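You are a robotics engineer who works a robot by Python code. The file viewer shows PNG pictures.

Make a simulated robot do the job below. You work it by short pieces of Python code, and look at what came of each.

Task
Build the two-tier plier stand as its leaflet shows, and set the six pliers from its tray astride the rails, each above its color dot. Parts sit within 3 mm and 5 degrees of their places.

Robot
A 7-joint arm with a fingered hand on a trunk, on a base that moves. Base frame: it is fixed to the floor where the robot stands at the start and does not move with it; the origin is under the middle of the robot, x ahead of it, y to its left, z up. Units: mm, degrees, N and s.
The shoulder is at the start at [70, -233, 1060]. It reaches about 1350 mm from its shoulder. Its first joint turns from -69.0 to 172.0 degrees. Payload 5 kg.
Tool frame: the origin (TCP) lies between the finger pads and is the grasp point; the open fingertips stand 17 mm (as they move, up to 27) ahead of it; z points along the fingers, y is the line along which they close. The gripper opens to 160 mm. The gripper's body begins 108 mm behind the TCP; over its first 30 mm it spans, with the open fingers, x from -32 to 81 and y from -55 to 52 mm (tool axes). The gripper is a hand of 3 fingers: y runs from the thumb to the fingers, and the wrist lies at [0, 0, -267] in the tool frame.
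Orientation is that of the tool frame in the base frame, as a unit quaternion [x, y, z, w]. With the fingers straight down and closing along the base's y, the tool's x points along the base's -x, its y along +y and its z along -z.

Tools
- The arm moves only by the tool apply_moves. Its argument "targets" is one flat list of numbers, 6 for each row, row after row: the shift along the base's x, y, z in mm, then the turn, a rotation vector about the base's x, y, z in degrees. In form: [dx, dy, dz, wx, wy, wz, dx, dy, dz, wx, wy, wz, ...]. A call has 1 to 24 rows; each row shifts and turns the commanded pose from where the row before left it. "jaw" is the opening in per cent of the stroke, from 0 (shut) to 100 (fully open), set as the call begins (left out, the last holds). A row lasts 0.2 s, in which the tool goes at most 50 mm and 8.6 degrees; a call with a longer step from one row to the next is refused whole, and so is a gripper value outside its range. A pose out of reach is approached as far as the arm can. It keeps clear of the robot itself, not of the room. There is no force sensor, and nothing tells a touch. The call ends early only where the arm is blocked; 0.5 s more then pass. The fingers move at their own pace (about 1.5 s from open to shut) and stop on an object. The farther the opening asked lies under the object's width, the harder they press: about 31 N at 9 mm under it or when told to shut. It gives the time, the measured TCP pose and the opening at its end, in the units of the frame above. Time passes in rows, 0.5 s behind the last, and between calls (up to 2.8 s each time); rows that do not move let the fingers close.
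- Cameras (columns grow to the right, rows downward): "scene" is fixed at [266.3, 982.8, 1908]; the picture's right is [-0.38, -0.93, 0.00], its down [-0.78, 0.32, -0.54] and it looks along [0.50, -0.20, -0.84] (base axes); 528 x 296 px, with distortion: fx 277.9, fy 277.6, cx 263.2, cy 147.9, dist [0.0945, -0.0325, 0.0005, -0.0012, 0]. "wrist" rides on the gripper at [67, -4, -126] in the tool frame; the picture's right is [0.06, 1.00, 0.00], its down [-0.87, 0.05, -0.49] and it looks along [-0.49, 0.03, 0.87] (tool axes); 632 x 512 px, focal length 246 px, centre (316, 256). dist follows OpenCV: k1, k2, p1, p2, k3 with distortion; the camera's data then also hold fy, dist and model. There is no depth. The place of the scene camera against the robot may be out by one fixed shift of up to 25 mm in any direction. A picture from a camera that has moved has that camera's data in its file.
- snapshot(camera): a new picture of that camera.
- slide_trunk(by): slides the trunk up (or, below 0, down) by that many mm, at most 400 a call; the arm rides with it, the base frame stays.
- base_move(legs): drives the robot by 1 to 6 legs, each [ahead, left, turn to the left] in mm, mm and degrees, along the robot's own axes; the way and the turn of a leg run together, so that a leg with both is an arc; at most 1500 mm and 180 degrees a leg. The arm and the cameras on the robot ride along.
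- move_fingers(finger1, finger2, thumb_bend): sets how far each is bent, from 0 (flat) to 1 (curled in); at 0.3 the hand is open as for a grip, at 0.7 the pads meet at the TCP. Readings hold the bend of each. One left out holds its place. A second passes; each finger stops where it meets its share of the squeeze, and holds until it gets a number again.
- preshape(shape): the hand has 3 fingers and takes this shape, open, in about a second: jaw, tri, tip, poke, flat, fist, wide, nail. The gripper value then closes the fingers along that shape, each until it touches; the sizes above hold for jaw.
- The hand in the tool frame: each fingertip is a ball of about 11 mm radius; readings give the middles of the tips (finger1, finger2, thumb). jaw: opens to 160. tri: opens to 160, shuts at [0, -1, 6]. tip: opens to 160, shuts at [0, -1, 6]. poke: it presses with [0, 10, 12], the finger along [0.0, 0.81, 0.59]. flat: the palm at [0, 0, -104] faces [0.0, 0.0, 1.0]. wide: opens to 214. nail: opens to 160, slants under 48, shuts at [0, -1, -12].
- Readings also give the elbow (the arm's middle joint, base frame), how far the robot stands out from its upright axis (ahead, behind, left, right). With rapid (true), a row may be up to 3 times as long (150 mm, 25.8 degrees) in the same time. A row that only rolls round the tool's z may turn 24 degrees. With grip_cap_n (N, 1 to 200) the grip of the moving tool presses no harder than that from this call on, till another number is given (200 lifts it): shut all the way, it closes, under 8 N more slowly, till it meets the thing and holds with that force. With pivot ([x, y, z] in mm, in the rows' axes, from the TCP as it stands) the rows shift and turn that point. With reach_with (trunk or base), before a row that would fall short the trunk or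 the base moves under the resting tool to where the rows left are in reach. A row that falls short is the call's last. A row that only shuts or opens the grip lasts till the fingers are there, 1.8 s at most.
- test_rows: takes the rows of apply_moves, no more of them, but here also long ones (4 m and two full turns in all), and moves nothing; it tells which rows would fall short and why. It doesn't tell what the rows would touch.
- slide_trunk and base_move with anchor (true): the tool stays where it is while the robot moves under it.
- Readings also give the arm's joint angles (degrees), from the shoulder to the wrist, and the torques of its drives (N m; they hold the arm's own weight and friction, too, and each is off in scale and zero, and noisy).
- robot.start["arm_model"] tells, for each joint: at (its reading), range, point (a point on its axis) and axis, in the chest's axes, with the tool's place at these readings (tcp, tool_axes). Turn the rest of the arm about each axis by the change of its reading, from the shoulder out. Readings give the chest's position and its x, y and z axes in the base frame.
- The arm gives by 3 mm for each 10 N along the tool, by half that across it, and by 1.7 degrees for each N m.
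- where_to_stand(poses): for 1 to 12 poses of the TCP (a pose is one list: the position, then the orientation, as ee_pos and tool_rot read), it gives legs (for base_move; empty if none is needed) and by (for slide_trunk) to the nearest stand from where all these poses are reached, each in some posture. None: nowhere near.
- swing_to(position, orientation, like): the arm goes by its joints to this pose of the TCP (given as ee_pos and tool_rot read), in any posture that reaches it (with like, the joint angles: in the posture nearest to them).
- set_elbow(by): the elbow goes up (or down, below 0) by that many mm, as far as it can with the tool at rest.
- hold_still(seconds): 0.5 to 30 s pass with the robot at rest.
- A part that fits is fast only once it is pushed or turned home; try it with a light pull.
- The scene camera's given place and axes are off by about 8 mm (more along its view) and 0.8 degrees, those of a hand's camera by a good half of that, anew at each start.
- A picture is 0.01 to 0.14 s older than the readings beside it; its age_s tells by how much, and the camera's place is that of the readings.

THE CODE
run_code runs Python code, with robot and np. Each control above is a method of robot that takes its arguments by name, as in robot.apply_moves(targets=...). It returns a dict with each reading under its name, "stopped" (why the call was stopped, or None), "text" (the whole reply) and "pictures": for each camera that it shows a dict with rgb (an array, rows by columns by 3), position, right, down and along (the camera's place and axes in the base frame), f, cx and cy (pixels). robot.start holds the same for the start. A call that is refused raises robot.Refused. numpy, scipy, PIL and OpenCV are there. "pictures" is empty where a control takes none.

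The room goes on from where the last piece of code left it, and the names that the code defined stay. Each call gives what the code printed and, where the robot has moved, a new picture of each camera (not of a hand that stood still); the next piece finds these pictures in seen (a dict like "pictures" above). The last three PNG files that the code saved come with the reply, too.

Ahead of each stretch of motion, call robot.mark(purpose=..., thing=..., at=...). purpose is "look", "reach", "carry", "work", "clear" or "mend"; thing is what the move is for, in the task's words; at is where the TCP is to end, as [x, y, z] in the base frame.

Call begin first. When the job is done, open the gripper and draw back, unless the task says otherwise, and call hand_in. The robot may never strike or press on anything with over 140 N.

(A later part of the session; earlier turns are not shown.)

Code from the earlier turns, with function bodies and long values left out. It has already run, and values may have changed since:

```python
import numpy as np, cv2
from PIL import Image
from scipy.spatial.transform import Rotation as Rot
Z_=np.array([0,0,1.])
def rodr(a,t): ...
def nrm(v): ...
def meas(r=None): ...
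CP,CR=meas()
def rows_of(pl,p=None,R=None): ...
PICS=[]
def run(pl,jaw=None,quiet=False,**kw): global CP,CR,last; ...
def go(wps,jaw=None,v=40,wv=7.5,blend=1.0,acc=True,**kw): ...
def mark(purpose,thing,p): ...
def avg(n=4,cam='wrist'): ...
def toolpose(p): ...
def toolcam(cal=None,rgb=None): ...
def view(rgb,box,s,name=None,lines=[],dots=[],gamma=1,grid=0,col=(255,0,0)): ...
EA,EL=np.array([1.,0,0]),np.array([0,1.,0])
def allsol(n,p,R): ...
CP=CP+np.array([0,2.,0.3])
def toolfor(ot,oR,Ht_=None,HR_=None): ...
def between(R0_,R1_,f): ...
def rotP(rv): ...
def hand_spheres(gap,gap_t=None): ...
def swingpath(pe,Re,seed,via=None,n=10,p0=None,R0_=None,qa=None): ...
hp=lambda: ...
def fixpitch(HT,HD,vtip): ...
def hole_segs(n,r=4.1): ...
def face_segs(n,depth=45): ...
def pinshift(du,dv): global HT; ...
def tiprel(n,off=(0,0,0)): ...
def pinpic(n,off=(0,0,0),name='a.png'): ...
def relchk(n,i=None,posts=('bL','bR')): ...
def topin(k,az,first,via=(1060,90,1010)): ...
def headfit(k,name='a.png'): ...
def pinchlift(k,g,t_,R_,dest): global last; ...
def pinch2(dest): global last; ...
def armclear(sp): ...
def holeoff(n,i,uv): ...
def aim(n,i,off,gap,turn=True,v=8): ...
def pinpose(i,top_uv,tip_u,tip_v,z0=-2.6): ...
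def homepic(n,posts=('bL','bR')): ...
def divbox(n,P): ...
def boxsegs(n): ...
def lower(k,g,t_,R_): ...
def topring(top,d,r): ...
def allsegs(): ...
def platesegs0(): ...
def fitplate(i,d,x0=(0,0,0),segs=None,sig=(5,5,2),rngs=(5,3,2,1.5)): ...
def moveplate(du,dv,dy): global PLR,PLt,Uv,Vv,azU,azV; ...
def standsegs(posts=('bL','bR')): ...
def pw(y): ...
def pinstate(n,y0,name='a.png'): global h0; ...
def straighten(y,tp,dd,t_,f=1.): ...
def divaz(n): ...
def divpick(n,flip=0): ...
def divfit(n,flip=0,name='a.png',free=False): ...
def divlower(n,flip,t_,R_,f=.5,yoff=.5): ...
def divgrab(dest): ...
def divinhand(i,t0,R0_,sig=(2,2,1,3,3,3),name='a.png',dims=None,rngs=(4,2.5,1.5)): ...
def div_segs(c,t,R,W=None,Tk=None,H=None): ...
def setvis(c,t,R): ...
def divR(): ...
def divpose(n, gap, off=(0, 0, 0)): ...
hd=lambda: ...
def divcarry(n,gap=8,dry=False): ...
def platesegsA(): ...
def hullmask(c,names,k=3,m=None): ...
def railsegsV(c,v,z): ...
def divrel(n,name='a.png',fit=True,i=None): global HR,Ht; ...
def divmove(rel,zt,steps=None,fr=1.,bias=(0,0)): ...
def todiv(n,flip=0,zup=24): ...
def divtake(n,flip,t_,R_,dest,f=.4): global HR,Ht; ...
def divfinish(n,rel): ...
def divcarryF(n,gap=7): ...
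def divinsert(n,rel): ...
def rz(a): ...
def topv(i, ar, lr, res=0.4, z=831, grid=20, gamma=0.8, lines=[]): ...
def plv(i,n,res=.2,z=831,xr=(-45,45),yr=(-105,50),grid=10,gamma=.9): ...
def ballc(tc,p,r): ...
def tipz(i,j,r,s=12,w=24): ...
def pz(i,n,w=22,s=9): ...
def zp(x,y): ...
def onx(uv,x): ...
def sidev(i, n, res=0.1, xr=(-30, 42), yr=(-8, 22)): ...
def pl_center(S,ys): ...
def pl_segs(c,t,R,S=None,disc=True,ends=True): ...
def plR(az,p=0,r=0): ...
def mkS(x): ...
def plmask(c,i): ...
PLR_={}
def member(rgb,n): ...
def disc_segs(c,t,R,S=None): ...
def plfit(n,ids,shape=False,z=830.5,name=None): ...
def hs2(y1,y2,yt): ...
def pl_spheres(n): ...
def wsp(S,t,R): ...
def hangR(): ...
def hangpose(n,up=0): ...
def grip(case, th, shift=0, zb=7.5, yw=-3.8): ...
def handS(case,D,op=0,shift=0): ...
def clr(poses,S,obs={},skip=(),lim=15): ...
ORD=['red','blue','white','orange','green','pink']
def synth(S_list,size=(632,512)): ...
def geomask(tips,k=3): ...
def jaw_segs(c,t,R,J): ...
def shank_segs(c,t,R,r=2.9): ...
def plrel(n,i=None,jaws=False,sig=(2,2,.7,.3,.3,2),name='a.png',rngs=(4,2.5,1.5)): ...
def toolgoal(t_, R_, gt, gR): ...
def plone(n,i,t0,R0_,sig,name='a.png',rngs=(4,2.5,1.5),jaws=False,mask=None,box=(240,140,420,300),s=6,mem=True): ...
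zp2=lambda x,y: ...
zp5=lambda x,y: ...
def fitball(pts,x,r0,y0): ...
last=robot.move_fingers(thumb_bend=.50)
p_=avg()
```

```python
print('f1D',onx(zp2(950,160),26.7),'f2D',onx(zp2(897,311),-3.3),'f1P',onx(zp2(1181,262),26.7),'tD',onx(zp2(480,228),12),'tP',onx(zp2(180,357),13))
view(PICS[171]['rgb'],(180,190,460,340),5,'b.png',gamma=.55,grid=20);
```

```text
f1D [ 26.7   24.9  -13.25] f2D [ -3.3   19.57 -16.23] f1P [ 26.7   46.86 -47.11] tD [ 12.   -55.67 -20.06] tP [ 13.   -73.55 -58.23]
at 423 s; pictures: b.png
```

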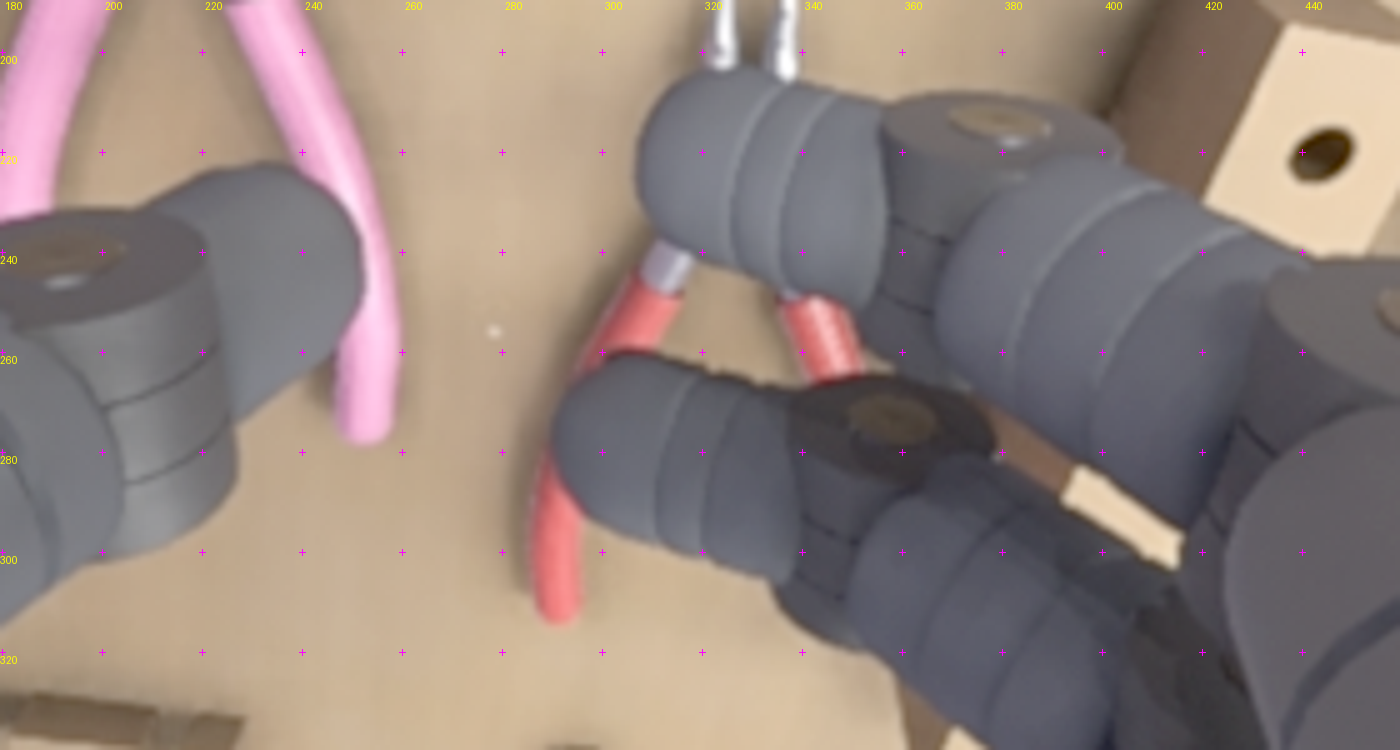

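```python
def hs3(yt,b1=.77,b2=.77):
    S=[];I=np.interp
    def chain(ps,rs):
        for (a,b,ra_,rb) in zip(ps[:-1],ps[1:],rs[:-1],rs[1:]):
            for s_ in np.linspace(0,1,6): S.append((*(np.array(a)*(1-s_)+np.array(b)*s_),ra_*(1-s_)+rb*s_))
    K=[.3,.555,.685,.70,.735,.77,.80]
    for x,b in((15,b1),(-15,b2)):
        chain([(x,I(b,K,[89.5,39,14.5,11,4.2,-5,-11.5]),I(b,K,[6.2,6.2,6.2,6,2.2,-5.5,-12])),(x,I(b,K,[84.4,50.5,32.3,29.7,24.9,19.6,14]),I(b,K,[-20,-15.5,-14.2,-13.6,-13.3,-16.2,-18.5])),(x,I(b,K,[72,62.8,50,48,46.9,45,43.5]),I(b,K,[-57,-52,-48.3,-48,-47,-47,-47])),(x,41,-104)],[10.3,11,13,15])
    K=[0,14.4,49.8,91.6];y=-yt;chain([(0,yt,4.3),(0,-I(y,K,[18,27.3,55.7,87.5]),I(y,K,[-14,-16.5,-20,-19])),(0,-I(y,K,[47,54,71,71.5]),I(y,K,[-47,-48.5,-56,-55.5])),(0,-41,-104)],[11.3,12.5,15,16])
    return np.vstack([S,hand_spheres(20)[45:]])
def grip3(case,lam=17,yt=7.5,rot=7,out=0.,hf=12.):
    # plier pose in the tool frame; 'out': fingers that far outside of their contact
    l_=np.radians(lam);d=np.array([0,np.sin(l_),np.cos(l_)]);e=np.array([0,np.cos(l_),-np.sin(l_)]);hx=np.array([1.,0,0])*(1 if case=='A' else -1)
    r_=np.radians(rot);Y=hx*np.cos(r_)+e*np.sin(r_);R=np.stack([np.cross(Y,-d),Y,-d],1)
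    mid_=np.array([0,-5,-5.5])-e*(15.+out)+d*(hf-4.2)
    return mid_-Y*yt,R
CASE=dict(red='B',blue='B',white='A',orange='A',green='A',pink='A')
for n in ORD:
    gt,gR=grip3(CASE[n],out=2.5);p,R=toolfor(*PLR_[n],gt,gR)
    obs={m:wsp(pl_spheres(m),*PLR_[m]) for m in ORD[ORD.index(n)+1:]}
    print(n,p.round(),{a:(b[0],b[2]) for a,b in clr([(p,R)],hs3(-44),obs,lim=12,skip=('table',)).items()})
    if n in('red','blue'): allsol('  pick',p,R)
print('thumb/fingers in plier frame',[((np.array(q)-gt)@gR).round(1) for q in((15,-5,-5.5),(-15,-5,-5.5),(0,-44,4.3),(0,-36,4.3))])
def hang2(n,up=0,phi=0,yaw=0):
    t,R=hangpose(n,up);piv=t-Z_*11;Rp=rotP([0,0,yaw])@rotP([0,phi,0]);return piv+Rp@(t-piv),Rp@R
for phi,up in((0,12),(5,10),(8,8),(8,12),(12,6)):
    print(phi,up)
    for k,n in enumerate(ORD):
        gt,gR=grip3(CASE[n]);obs={m:wsp(pl_spheres(m),*hangpose(m)) for m in ORD[:k]}
        p,R=toolfor(*hang2(n,up,phi),gt,gR);o=clr([(p,R)],hs3(-40),obs,lim=7);print('  ',n,R[:,2].round(2),{a:(b[0],b[2]) for a,b in o.items()})
for n in ('red','blue','white','orange'):
    allsol(n+' place',*toolfor(*hang2(n,8,8),*grip3(CASE[n])))
```

```text
red [1126.  416.  832.] {'pink': (1.8, [15, 25, -22])}
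  pick [   2.  -11.  -25.  101.   24. -109.   68.] marg 5 elbow [629. 390. 978.] J5 [1046.  380. 1068.]
  pick [  70.   18. -107.   98.  -55.  -12. -129.] marg 28 elbow [ 932.  -37. 1324.] J5 [1143.  299. 1171.]
  pick [   0.  -15.  -18.  101.    8. -108.   77.] marg 6 elbow [627. 429. 986.] J5 [1041.  366. 1065.]
  pick [   5.   -7.  -31.  100.   41. -111.   59.] marg 4 elbow [640. 348. 975.] J5 [1053.  392. 1069.]
blue [1394.  188.  832.] {'twR': (-6.0, [0, -44, 4])}
  pick [ 41.  -8. -37.  50.  28. -99. -82.] marg 14 elbow [ 921.  234. 1127.] J5 [1341.  285. 1076.]
  pick [ 43. -10. -40.  45.  46. -98. -99.] marg 12 elbow [ 938.  249. 1142.] J5 [1353.  309. 1070.]
  pick [ 40.  -8. -32.  52.   3. -99. -61.] marg 15 elbow [ 912.  226. 1120.] J5 [1336.  253. 1085.]
  pick [ 63.  -9. -62.  20. -81. -54.  26.] marg 3 elbow [1031.  205. 1290.] J5 [1436.  198. 1160.]
  pick [  73.  -12. -120.   27.  -76.    3.   48.] marg 7 elbow [1058.  223. 1352.] J5 [1441.  286. 1175.]
  pick [ 45.  -9. -23.  42. -53. -97. -13.] marg 14 elbow [ 949.  217. 1160.] J5 [1369.  186. 1102.]
white [1116.  212.  832.] {'orange': (-0.8, [15, 20, -16])}
orange [1144.  243.  832.] {}
green [1264.  302.  832.] {'bar1': (-8.0, [-15, 0, -8])}
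pink [1092.  376.  832.] {}
thumb/fingers in plier frame [array([15.5, 24.5,  7.8]), array([19.2, -5.3,  7.8]), array([-22.5,   4.7,   9.8]), array([-14.9,   5.7,   7.5])]
0 12
   red [ 0.07 -1.   -0.04] {'DBL': (-5.0, [0, -51, -84]), 'DBR': (-3.0, [0, -48, -19]), 'pbL': (-0.1, [20, -42, -152]), 'bL': (0.4, [20, -42, -152]), 'rB': (1.2, [20, -42, -119])}
   blue [ 0.07 -1.   -0.04] {'DBL': (-3.0, [0, -48, -19]), 'rB': (2.7, [20, -42, -119])}
   white [ 0.61 -0.79 -0.04] {}
   orange [ 0.61 -0.79 -0.04] {'DFL': (-5.0, [0, -51, -84]), 'DFR': (-3.0, [0, -48, -19]), 'pfL': (-0.1, [-20, -42, -152]), 'fL': (0.4, [-20, -42, -152]), 'rF': (1.2, [-20, -42, -119])}
   green [ 0.61 -0.79 -0.04] {'DFL': (-3.0, [0, -48, -19]), 'rF': (2.7, [-20, -42, -119])}
   pink [ 0.61 -0.79 -0.04] {}
5 10
   red [ 0.06 -0.99 -0.12] {'DBR': (-2.4, [0, -46, -14]), 'DBL': (1.4, [0, -51, -84])}
   blue [ 0.06 -0.99 -0.12] {'DBL': (-2.4, [0, -46, -14])}
   white [ 0.61 -0.79 -0.12] {}
   orange [ 0.61 -0.79 -0.12] {'DFR': (-2.4, [0, -46, -14]), 'DFL': (1.4, [0, -51, -84])}
   green [ 0.61 -0.79 -0.12] {'DFL': (-2.4, [0, -46, -14])}
   pink [ 0.61 -0.79 -0.12] {}
8 8
   red [ 0.06 -0.98 -0.17] {'DBR': (-2.9, [0, -46, -14]), 'DBL': (4.3, [0, -56, -74])}
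   blue [ 0.06 -0.98 -0.17] {'DBL': (-2.9, [0, -46, -14])}
   white [ 0.6  -0.78 -0.17] {}
   orange [ 0.6  -0.78 -0.17] {'DFR': (-2.9, [0, -46, -14]), 'DFL': (4.3, [0, -56, -74])}
   green [ 0.6  -0.78 -0.17] {'DFL': (-2.9, [0, -46, -14])}
   pink [ 0.6  -0.78 -0.17] {}
8 12
   red [ 0.06 -0.98 -0.17] {'DBR': (0.8, [0, -46, -14])}
   blue [ 0.06 -0.98 -0.17] {'DBL': (0.9, [0, -46, -14])}
   white [ 0.6  -0.78 -0.17] {}
   orange [ 0.6  -0.78 -0.17] {'DFR': (0.8, [0, -46, -14])}
   green [ 0.6  -0.78 -0.17] {'DFL': (0.9, [0, -46, -14])}
   pink [ 0.6  -0.78 -0.17] {}
12 6
   red [ 0.06 -0.97 -0.23] {'DBR': (-2.9, [0, -46, -14])}
   blue [ 0.06 -0.97 -0.23] {'DBL': (-2.7, [0, -46, -14])}
   white [ 0.6  -0.77 -0.23] {}
   orange [ 0.6  -0.77 -0.23] {'DFR': (-2.9, [0, -46, -14])}
   green [ 0.6  -0.77 -0.23] {'DFL': (-2.7, [0, -46, -14])}
   pink [ 0.6  -0.77 -0.23] {}
red place [ 30.   2.   1.  65.  61. -14. -89.] marg 23 elbow [ 804.  149. 1058.] J5 [1185.  -42. 1059.]
red place [ 66.  40. -96.  71. -28. -91.  59.] marg 24 elbow [ 758. -177. 1335.] J5 [1137. -153. 1141.]
red place [ 83. -14. 147.  68. -48.  -0. 172.] marg 0 elbow [1069.  180. 1426.] J5 [1185.  -43. 1082.]
red place [ 67.  39. -95.  69. -43. -90.  73.] marg 24 elbow [ 774. -170. 1338.] J5 [1156. -153. 1152.]
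red place [  61.   39. -102.   68.   48.  -90.   -8.] marg 25 elbow [ 754. -161. 1297.] J5 [1097. -137. 1046.]
red place [ 65.  42. -98.  72.  -9. -91.  43.] marg 23 elbow [ 747. -181. 1332.] J5 [1117. -152. 1123.]
blue place [ 25.  -2.   1.  74.  63. -12. -95.] marg 20 elbow [ 779.  201. 1031.] J5 [1164.   20. 1061.]
blue place [ 61.  42. -90.  79. -30. -99.  59.] marg 15 elbow [ 733. -178. 1312.] J5 [1115. -104. 1138.]
blue place [  67.   41. -110.   79.   32.  -99.   12.] marg 15 elbow [ 751. -181. 1338.] J5 [1075.  -96. 1075.]
blue place [ 63.  43. -97.  81. -10. -99.  44.] marg 16 elbow [ 731. -184. 1325.] J5 [1096. -102. 1121.]
white place [  2.  18.  -4. 101.  29. -29.  96.] marg 40 elbow [504. 126. 991.] J5 [ 903.  -14. 1036.]
white place [ 78. -23. 139.  99. -57. -46.  12.] marg 0 elbow [1073.  264. 1389.] J5 [ 974.   14. 1058.]
white place [ 11.  42. -36. 100.  50. -40. 117.] marg 34 elbow [ 474.  -71. 1106.] J5 [ 891.  -35. 1027.]
white place [ 34.  55. -76.  98.  62. -51. 133.] marg 21 elbow [ 530. -181. 1234.] J5 [ 881.  -60. 1026.]
orange place [  78.   55. -142.   84.   46.  -58. -172.] marg 0 elbow [ 637. -242. 1426.] J5 [ 842. -244. 1053.]
orange place [  6.  18.  11.  87.  11. -20. 101.] marg 41 elbow [ 534.   99. 1000.] J5 [ 869. -164. 1012.]
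orange place [  5.  30.  -4.  87.  21. -23. 114.] marg 53 elbow [ 481.   14. 1043.] J5 [ 863. -171. 1011.]
orange place [ 65. -14. 119.  85. -44. -43.  15.] marg 8 elbow [1020.  191. 1274.] J5 [ 936. -139. 1018.]
orange place [  9.  45. -27.  86.  32. -29. 132.] marg 40 elbow [ 455.  -93. 1129.] J5 [ 853. -184. 1010.]
orange place [ 27.  58. -62.  85.  41. -38. 150.] marg 21 elbow [ 483. -183. 1241.] J5 [ 843. -204. 1015.]
at 423 s; pictures: none, as the robot has not moved
```

```python
t_,R_=plrel('red',171,name=None,sig=(2,2,.7,.3,.3,2)) if False else (None,None)
print(PLR_['red'][0])
gt,gR=grip3('B',out=2.5);pg,Rg=toolfor(*PLR_['red'],gt,gR)
M=CR.T@Rg;roll=np.degrees(np.arctan2(M[1,0]-M[0,1],M[0,0]+M[1,1]));roll=roll-360 if roll>0 else roll;print(roll)
w=np.array([.35,.7,1,1,1,1,1,1,.9,.6,.3]);ang=np.cumsum(w)/w.sum()*(roll+25)
rollpl=[(CP.copy(),CR@rodr(Z_,np.radians(a))) for a in ang];print(np.diff(np.r_[0,ang]).round())
S=hs3(-44);obs={m:wsp(pl_spheres(m),*PLR_[m]) for m in ORD}
print(clr([(CP,CR@rodr(Z_,np.radians(a))) for a in np.linspace(0,roll,40)],S,obs,lim=20))
pre=pg+Z_*22
print(clr([(CP+(pre-CP)*f,between(rollpl[-1][1],Rg,f)) for f in np.linspace(0,1,12)],S,obs,lim=20))
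r=robot.test_rows(targets=[float(x) for x in np.concatenate(rows_of(rollpl+[(pre,Rg)]))]);print(r['text'])
```

```text
[1134.02  437.08  830.59]
-172.4923574019068
[ -6. -12. -17. -17. -17. -17. -17. -17. -15. -10.  -5.]
{'holder': (10.9, 39, [0, -44, 4])}
{'holder': (12.7, 5, [0, -44, 4]), 'red': (19.3, 11, [15, -5, -6])}
every row is in reach
fingertips at the last pose, as now bent (base frame): [[705.0, 986.0, 852.0], [677.0, 974.0, 861.0], [664.0, 1020.0, 865.0]]
at 423 s; pictures: scene, wrist
```

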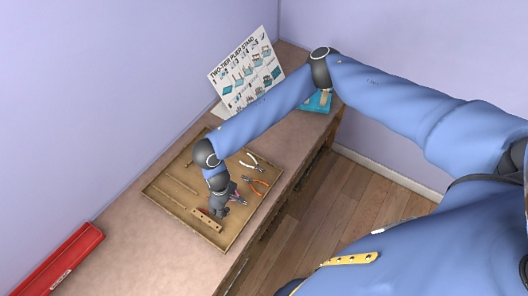

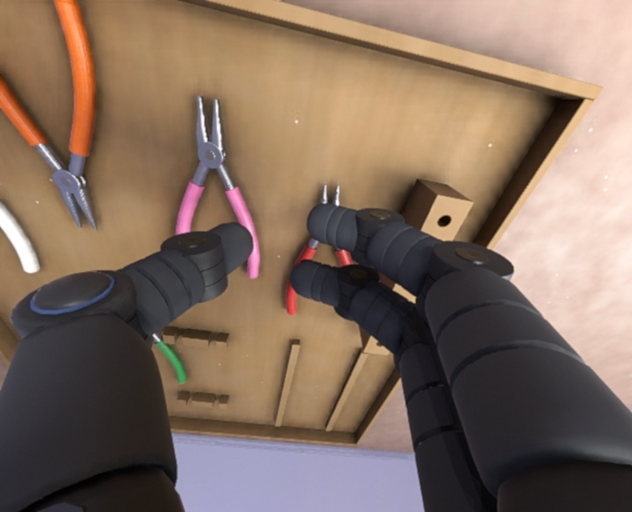

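```python
def geomask(tips,k=3):
    tc=toolcam();bb=lambda y:np.interp(-y,[-89.5,-39,-14.5,-11,-4.2,5,11.5],[.3,.555,.685,.70,.735,.77,.80])
    S=hs3(tips[2][1],bb(tips[0][1]),bb(tips[1][1]))[:54].copy();S[:,3]+=.5;m=np.zeros((512,632),np.uint8)
    for s_ in S:
        if (s_[:3]-tc['position'])@tc['along']>s_[3]+6: cv2.fillPoly(m,[np.clip(ballc(tc,s_[:3],s_[3]),-2000,2000).round().astype(np.int32)],1)
    return cv2.dilate(m,np.ones((k,k)))==0
PICS[168]['tips']=np.array([[15,24.5,-12],[-15,25,-12],[0,-32,-13.]])
t_,R_=plrel('red',168,name=None)
gt,gR=grip3('B',out=2.5);pg,Rg=toolfor(*PLR_['red'],gt,gR);pre=pg+Z_*22
mark('reach','the red pliers',pg)
last=robot.move_fingers(finger1=.77,finger2=.77,thumb_bend=.53);print(last['fingertips'],last['bend'])
w=np.array([.35,.7,1,1,1,1,1,.8,.5]);ang=np.cumsum(w)/w.sum()*(roll+22)
rollpl=[(CP.copy(),CR@rodr(Z_,np.radians(a))) for a in ang]
fs=np.cumsum([1,1,1,1,.7,.35]);fs/=fs[-1]
run(rollpl+[(CP+(pre-CP)*f,between(rollpl[-1][1],Rg,f)) for f in fs])
print(last['fingertips'],last['bend'],last['joint torques'])
def plrel(n,i=None,sig=(2,2,.7,.3,.3,2),name='a.png',rngs=(4,2.5,1.5),box=(200,90,420,320),s=5):
    if i is None: avg();i=len(PICS)-1
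    tt,RR=toolpose(PICS[i]);t0,R0_=PLR_[n];t0=np.array([*t0[:2],830.5]);R0_=plR(np.degrees(np.arctan2(R0_[1,1],R0_[0,1])))
    t,R=plone(n,i,(t0-tt)@RR,RR.T@R0_,sig,name,rngs,box=box,s=s)
    PLR_[n]=(tt+RR@t,RR@R);tp=PICS[i]['tips']
    print('plier at',PLR_[n][0],'az',np.degrees(np.arctan2((RR@R)[1,1],(RR@R)[0,1])).round(1),'| f1',((tp[0]-t)@R).round(1),'f2',((tp[1]-t)@R).round(1),'thumb',((tp[2]-t)@R).round(1))
    return t,R
t_,R_=plrel('red');d,Rd=toolgoal(t_,R_,gt,gR);print(d,Rot.from_matrix(Rd).as_rotvec(degrees=True))
```

```text
d [-1.82 -1.6   0.24 -0.1  -0.08  0.44  0.4 ] n [50, 9]
plier at [1135.82  435.46  830.74] az -172.9 | finger1 [16.61 22.88 61.63] thumb [-39.96   8.23  63.49]
[[15.1, -4.0, -4.3], [-15.6, -5.0, -5.5], [0.0, -46.4, 5.7]] [0.77, 0.77, 0.53]
t 427.7 pos [1128.59  413.46  855.3 ] err [ 0.19 -0.4   1.53] rot err [-0.06 -0.15 -0.09] gap 30.8 q [85.3, 12.1, -126.3, 102.9, -39.0, -4.8, -119.0] stopped None
[[15.1, -4.0, -4.3], [-15.6, -5.0, -5.5], [0.0, -46.4, 5.7]] [0.77, 0.77, 0.53] [45.11, -1.9, 15.25, 3.17, 1.68, -0.31, 0.1]
pic 172
d [ 1.54 -0.43 -0.21 -0.14 -0.75  0.29  0.61] n [193, 10]
plier at [1136.06  437.04  830.29] az -172.7 | f1 [-22.   -5.1  30.7] f2 [-17.5  25.2  32. ] thumb [23.1  4.3 32.9]
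[ -0.12   2.49 -24.27] [0.69 0.26 0.34]
at 428 s; pictures: scene, wrist, a.png
```

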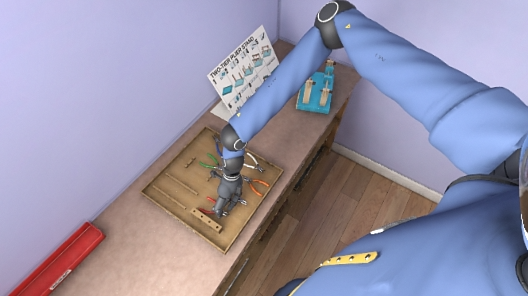

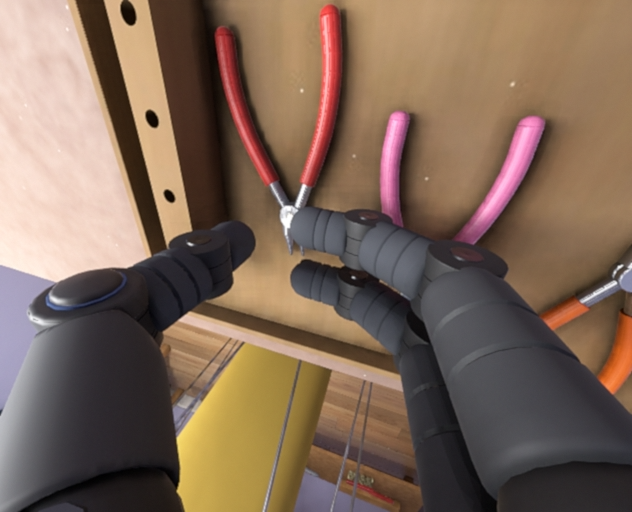

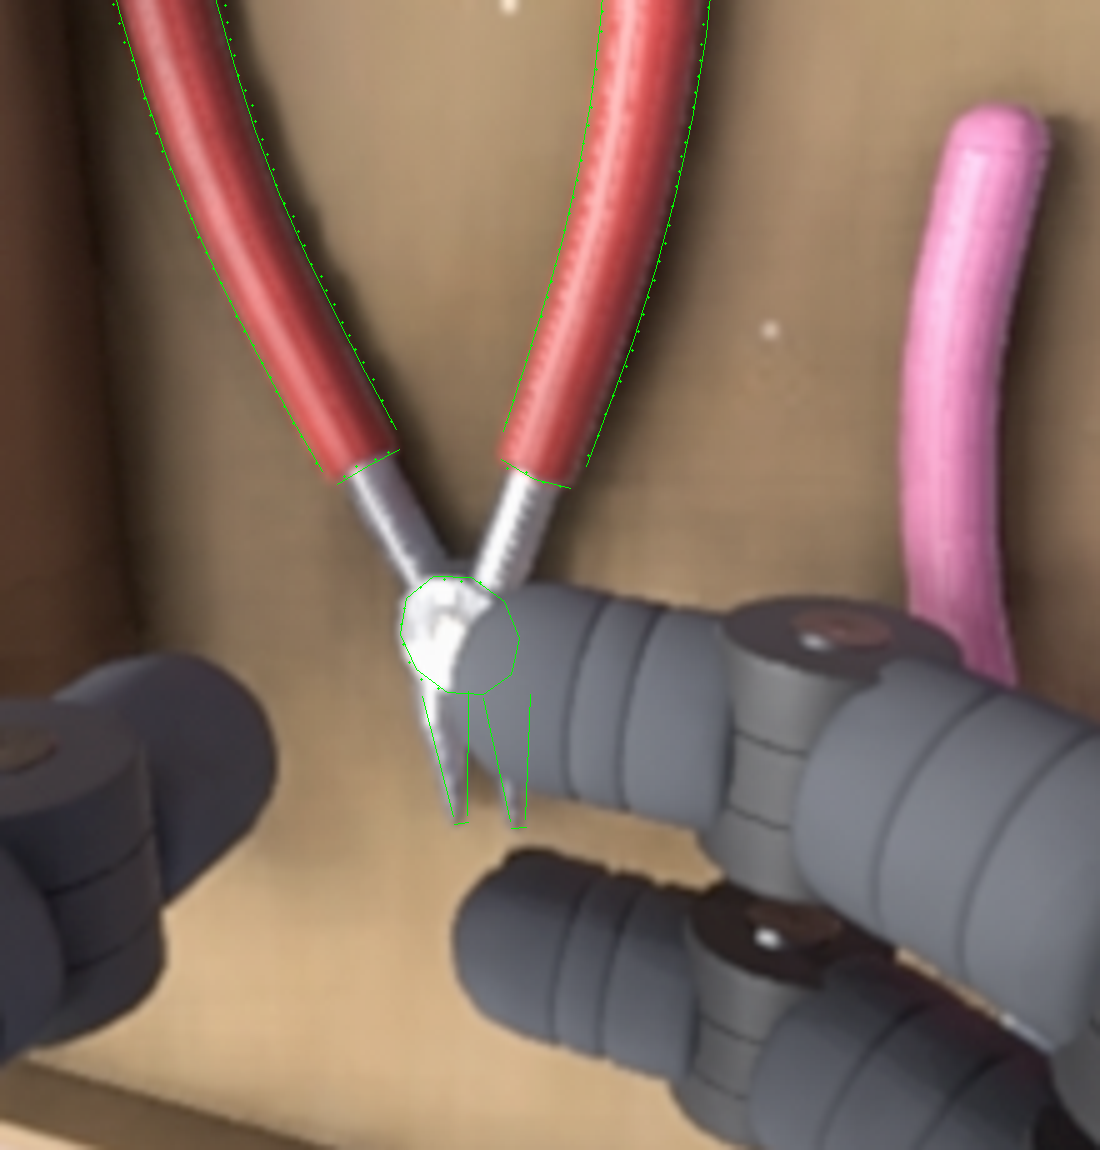

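```python
def member(rgb,n):
    f=rgb.astype(float)+2;s_=f.sum(2);R_,G_,B_=f[...,0],f[...,1],f[...,2];r,g,b=R_/s_,G_/s_,B_/s_
    if n=='green': m=(G_-np.maximum(R_,B_))/40
    elif n=='pink': m=(R_+B_-2*G_-8)/90
    elif n=='red': m=(R_-1.35*G_)/70
    elif n=='orange': m=(R_-1.3*G_)/55
    elif n=='blue': m=(B_-1.25*G_)/50
    else: m=(B_-.8*R_)/45 if member.bg=='tray' else (f.min(2)/255-.3)/.4
    m=(np.clip(m,0,1)**(1/2.2)*200+30).astype(np.uint8);return np.dstack([m]*3)
t_,R_=plrel('red',172,name=None);d,Rd=toolgoal(t_,R_,gt,gR);print(d,Rot.from_matrix(Rd).as_rotvec(degrees=True))
go([(CP+d*[.7,.7,1]+Z_*4.5,CR)],v=12)
print(last['fingertips'],last['bend'],last['joint torques'])
t_,R_=plrel('red');d,Rd=toolgoal(t_,R_,gt,gR);print(d,Rot.from_matrix(Rd).as_rotvec(degrees=True))
```

```text
d [ 0.78 -0.11  0.27  0.18 -0.24 -0.21 -0.07] n [190, 9]
plier at [1136.07  437.83  830.77] az -172.9 | f1 [-23.   -4.9  30.1] f2 [-18.6  25.5  31.2] thumb [22.   4.7 32.6]
[ -0.19   3.32 -23.56] [0.14 0.51 0.13]
t 428.8 pos [1126.97  414.82  836.4 ] err [-1.29 -1.37  1.69] rot err [-0.05 -0.14 -0.2 ] gap 30.8 q [83.8, 11.6, -126.8, 101.3, -38.3, -5.2, -119.9] stopped None
[[15.1, -4.0, -4.3], [-15.6, -5.0, -5.5], [0.0, -46.4, 5.7]] [0.77, 0.77, 0.53] [45.81, -2.01, 14.82, 3.66, 1.56, -0.22, 0.04]
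pic 173
d [-1.01  1.1  -0.93  0.3  -0.54  0.   -0.05] n [215, 14]
plier at [1135.1   436.69  829.57] az -172.9 | f1 [-20.4  -5.2  11.8] f2 [-15.9  25.2  12.9] thumb [24.6  4.3 14.1]
[-0.1   0.63 -5.32] [0.46 0.61 0.27]
at 429 s; pictures: scene, wrist, a.png
```

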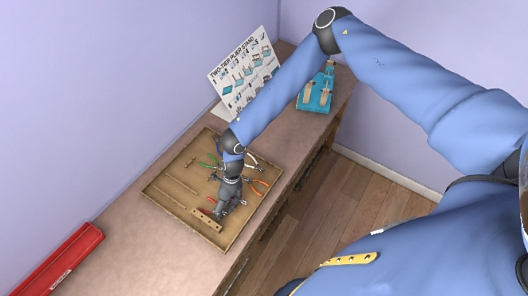

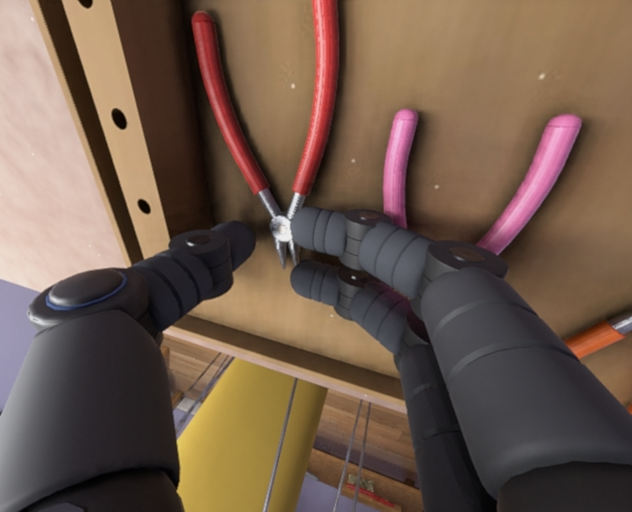

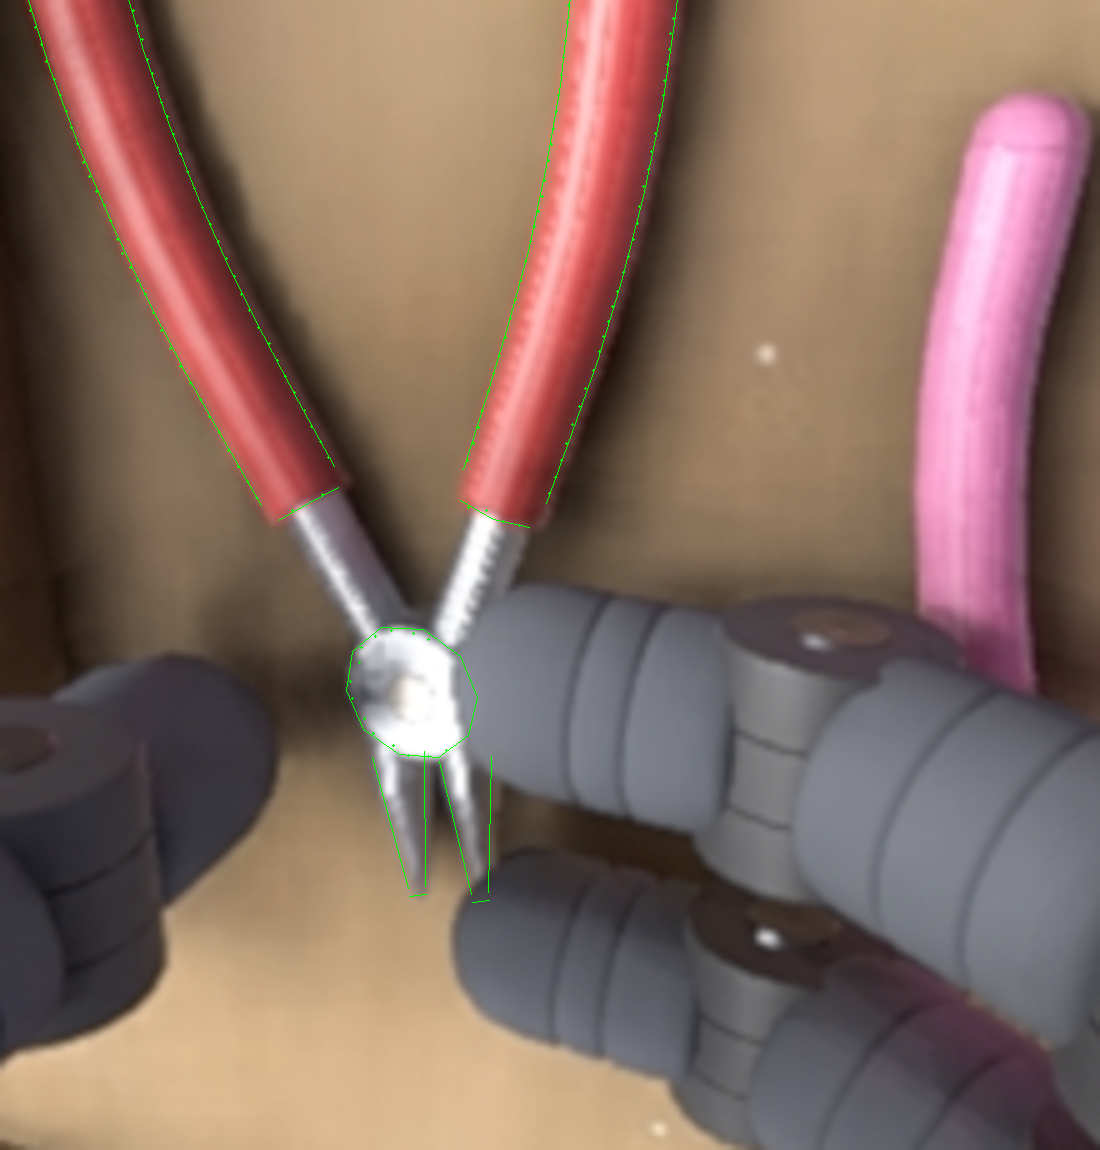

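```python
run([(CP+np.array([1.5,.7,-3.]),CR),(CP+np.array([2.2,1.,-5.5]),CR)])
print(last['fingertips'],last['bend'],last['joint torques'])
t_,R_=plrel('red',sig=(2,2,1.5,.5,.5,2));d,Rd=toolgoal(t_,R_,gt,gR);print(d,Rot.from_matrix(Rd).as_rotvec(degrees=True))
```

```text
t 429.7 pos [1130.49  417.98  830.7 ] err [0.03 0.8  1.49] rot err [-0.06 -0.15 -0.09] gap 30.5 q [83.3, 11.1, -126.9, 100.4, -38.2, -5.1, -120.2] stopped None
[[14.4, -5.3, -4.9], [-15.6, -5.0, -5.5], [0.0, -46.4, 5.7]] [0.77, 0.77, 0.53] [45.38, -1.59, 13.84, 2.37, 1.46, -0.25, 0.29]
pic 174
d [ 0.95 -0.72  0.79 -0.19 -0.37 -0.98 -0.19] n [170, 7]
plier at [1135.7   437.73  831.29] az -173.8 | f1 [-17.7  -7.5   5.9] f2 [-14.9  22.4   6.3] thumb [26.   2.2  7.5]
[-2.74 -1.01  1.44] [ 0.36  0.1  -0.8 ]
at 430 s; pictures: scene, wrist, a.png
```

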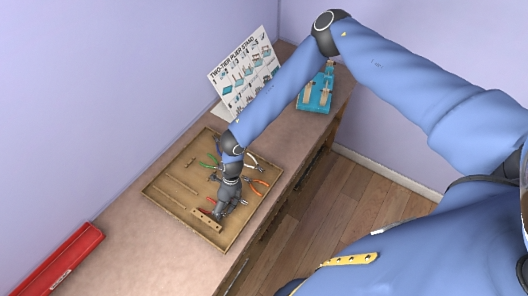

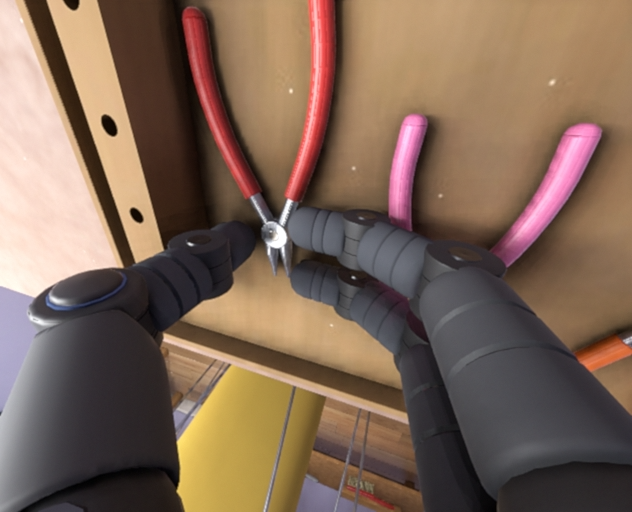

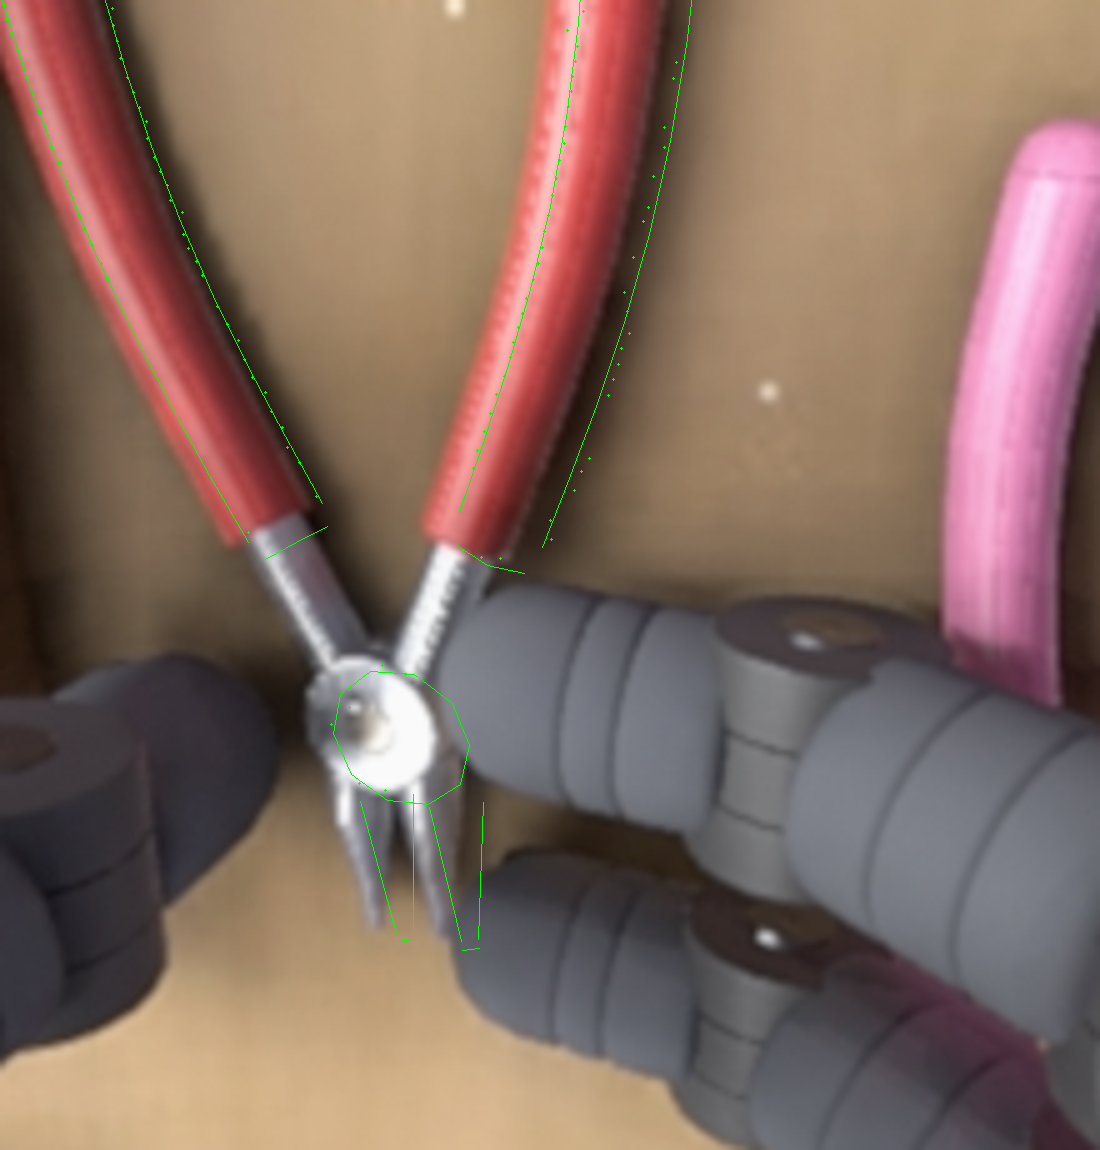

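```python
PLR_['red']=(np.array([1135.5,440.,830.5]),plR(-172.9))
t_,R_=plrel('red',174,sig=(3,2,1.5,.5,.5,2),rngs=(7,4,2.5,1.5));d,Rd=toolgoal(t_,R_,gt,gR);print(d,Rot.from_matrix(Rd).as_rotvec(degrees=True))
```

```text
d [ 1.68 -1.07 -0.07  0.43 -0.93 -1.69 -0.03] n [226, 19]
plier at [1136.36  441.8   830.43] az -174.6 | f1 [-21.5  -6.6   7. ] f2 [-19.1  23.3   7.1] thumb [22.1  3.7  8.1]
[-2.35  3.16  0.48] [ 0.85  0.78 -1.54]
at 430 s; pictures: a.png
```

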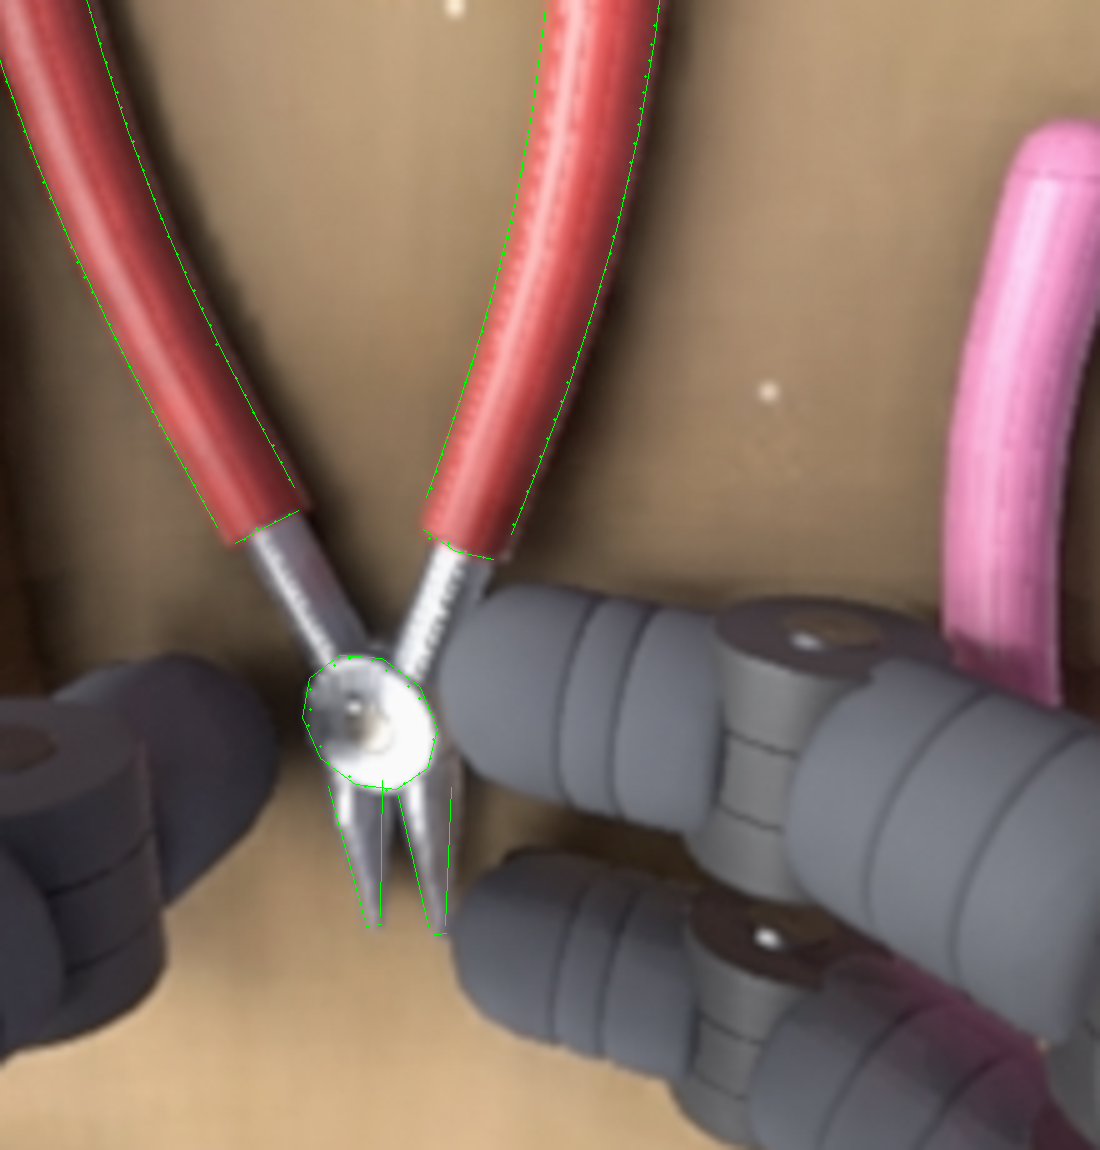

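```python
tt,RR=meas();Yp=PLR_['red'][1][:,1]
def about(pt_tool,axis,deg):
    Rd=rodr(nrm(axis),np.radians(deg));pv=CP+CR@np.array(pt_tool,float);return pv+Rd@(CP-pv),Rd@CR
sg=np.sign(np.cross(CR[:,0],CR@np.array([0,-1.,0]))[2])
p1,R1=about((0,-12,7),CR[:,0],2*sg);print('thumb rise',(p1+R1@np.array([0,-46,5.])-CP-CR@np.array([0,-46,5.]))[2])
run([(p1-Z_*.5,R1)])
last=robot.move_fingers(thumb_bend=.605);print(last['fingertips'],last['bend'],last['joint torques'],meas(last)[0]-CP)
PLR_['red']=(PLR_['red'][0]-EL*5,plR(-173.))
t_,R_=plrel('red',sig=(3,2,2,2,4,4),rngs=(7,4,2.5,1.5));
```

```text
thumb rise 1.106398946723111
t 430.4 pos [1130.27  418.01  830.8 ] err [-0.19  0.93  2.56] rot err [-0.05 -0.29 -0.16] gap 31.3 q [82.8, 12.3, -126.7, 100.4, -36.7, -4.3, -121.6] stopped None
[[14.6, -1.7, -2.8], [-15.1, -3.4, -3.1], [0.0, -31.9, 4.7]] [0.76, 0.76, 0.61] [42.57, -0.77, 11.08, 0.13, 0.43, -0.81, 0.09] [-0.13  1.37  3.96]
pic 175
d [ 1.13 -2.56 -2.39  1.19  3.78  2.43  0.48] n [189, 8]
plier at [1138.76  438.23  828.11] az -170.6 | f1 [-21.5  -3.3   6.5] f2 [-15.2  25.8   6.9] thumb [11.2  6.1 11.1]
at 431 s; pictures: scene, wrist, a.png
```

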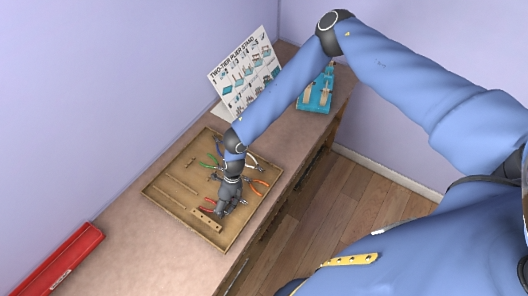

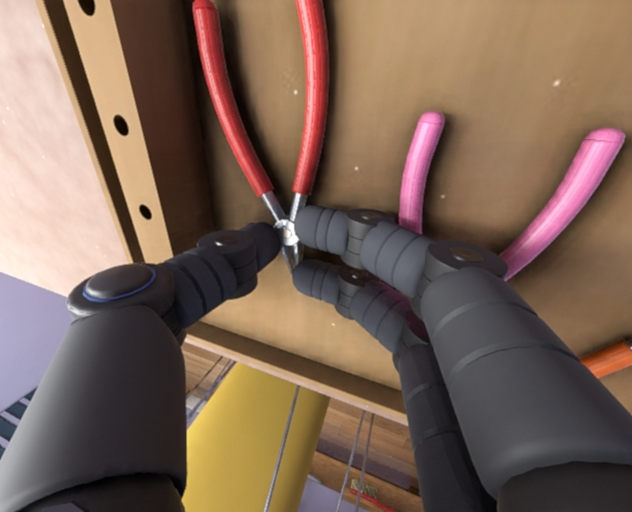

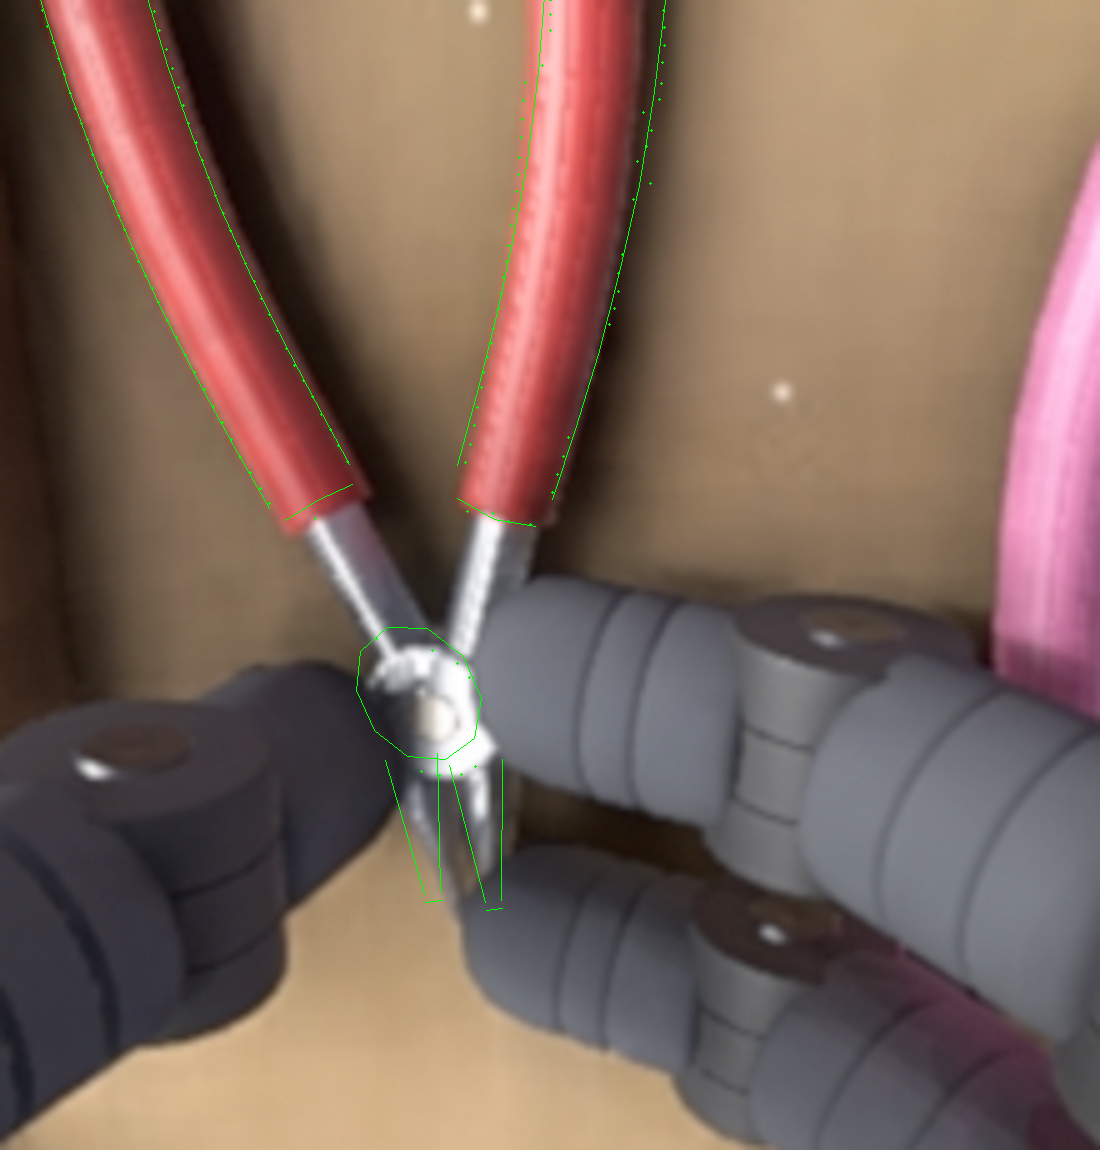

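```python
mark('carry','the red pliers',toolfor(*hang2('red',12,8),*grip3('B'))[0])
run([(CP+Z_*z,CR) for z in (2,5,9,14,18)])
print(last['fingertips'],last['joint torques'])
p_=avg();a_=view(PICS[175]['rgb'],(170,0,420,320),3);b_=view(p_['rgb'],(170,0,420,320),3);Image.fromarray(np.hstack([a_,b_])).save('a.png')
```

```text
t 432.9 pos [1129.62  417.25  846.1 ] err [-0.84  0.16 -0.14] rot err [-0.12 -0.13 -0.24] gap 20.7 q [84.0, 12.7, -126.0, 101.9, -37.6, -4.1, -120.6] stopped None
[[14.3, -9.1, -8.3], [-14.1, -6.3, -5.6], [-0.1, -38.0, 4.6]] [44.83, -1.63, 14.77, 3.33, 1.7, 0.02, 0.14]
pic 176
at 433 s; pictures: scene, wrist, a.png
```

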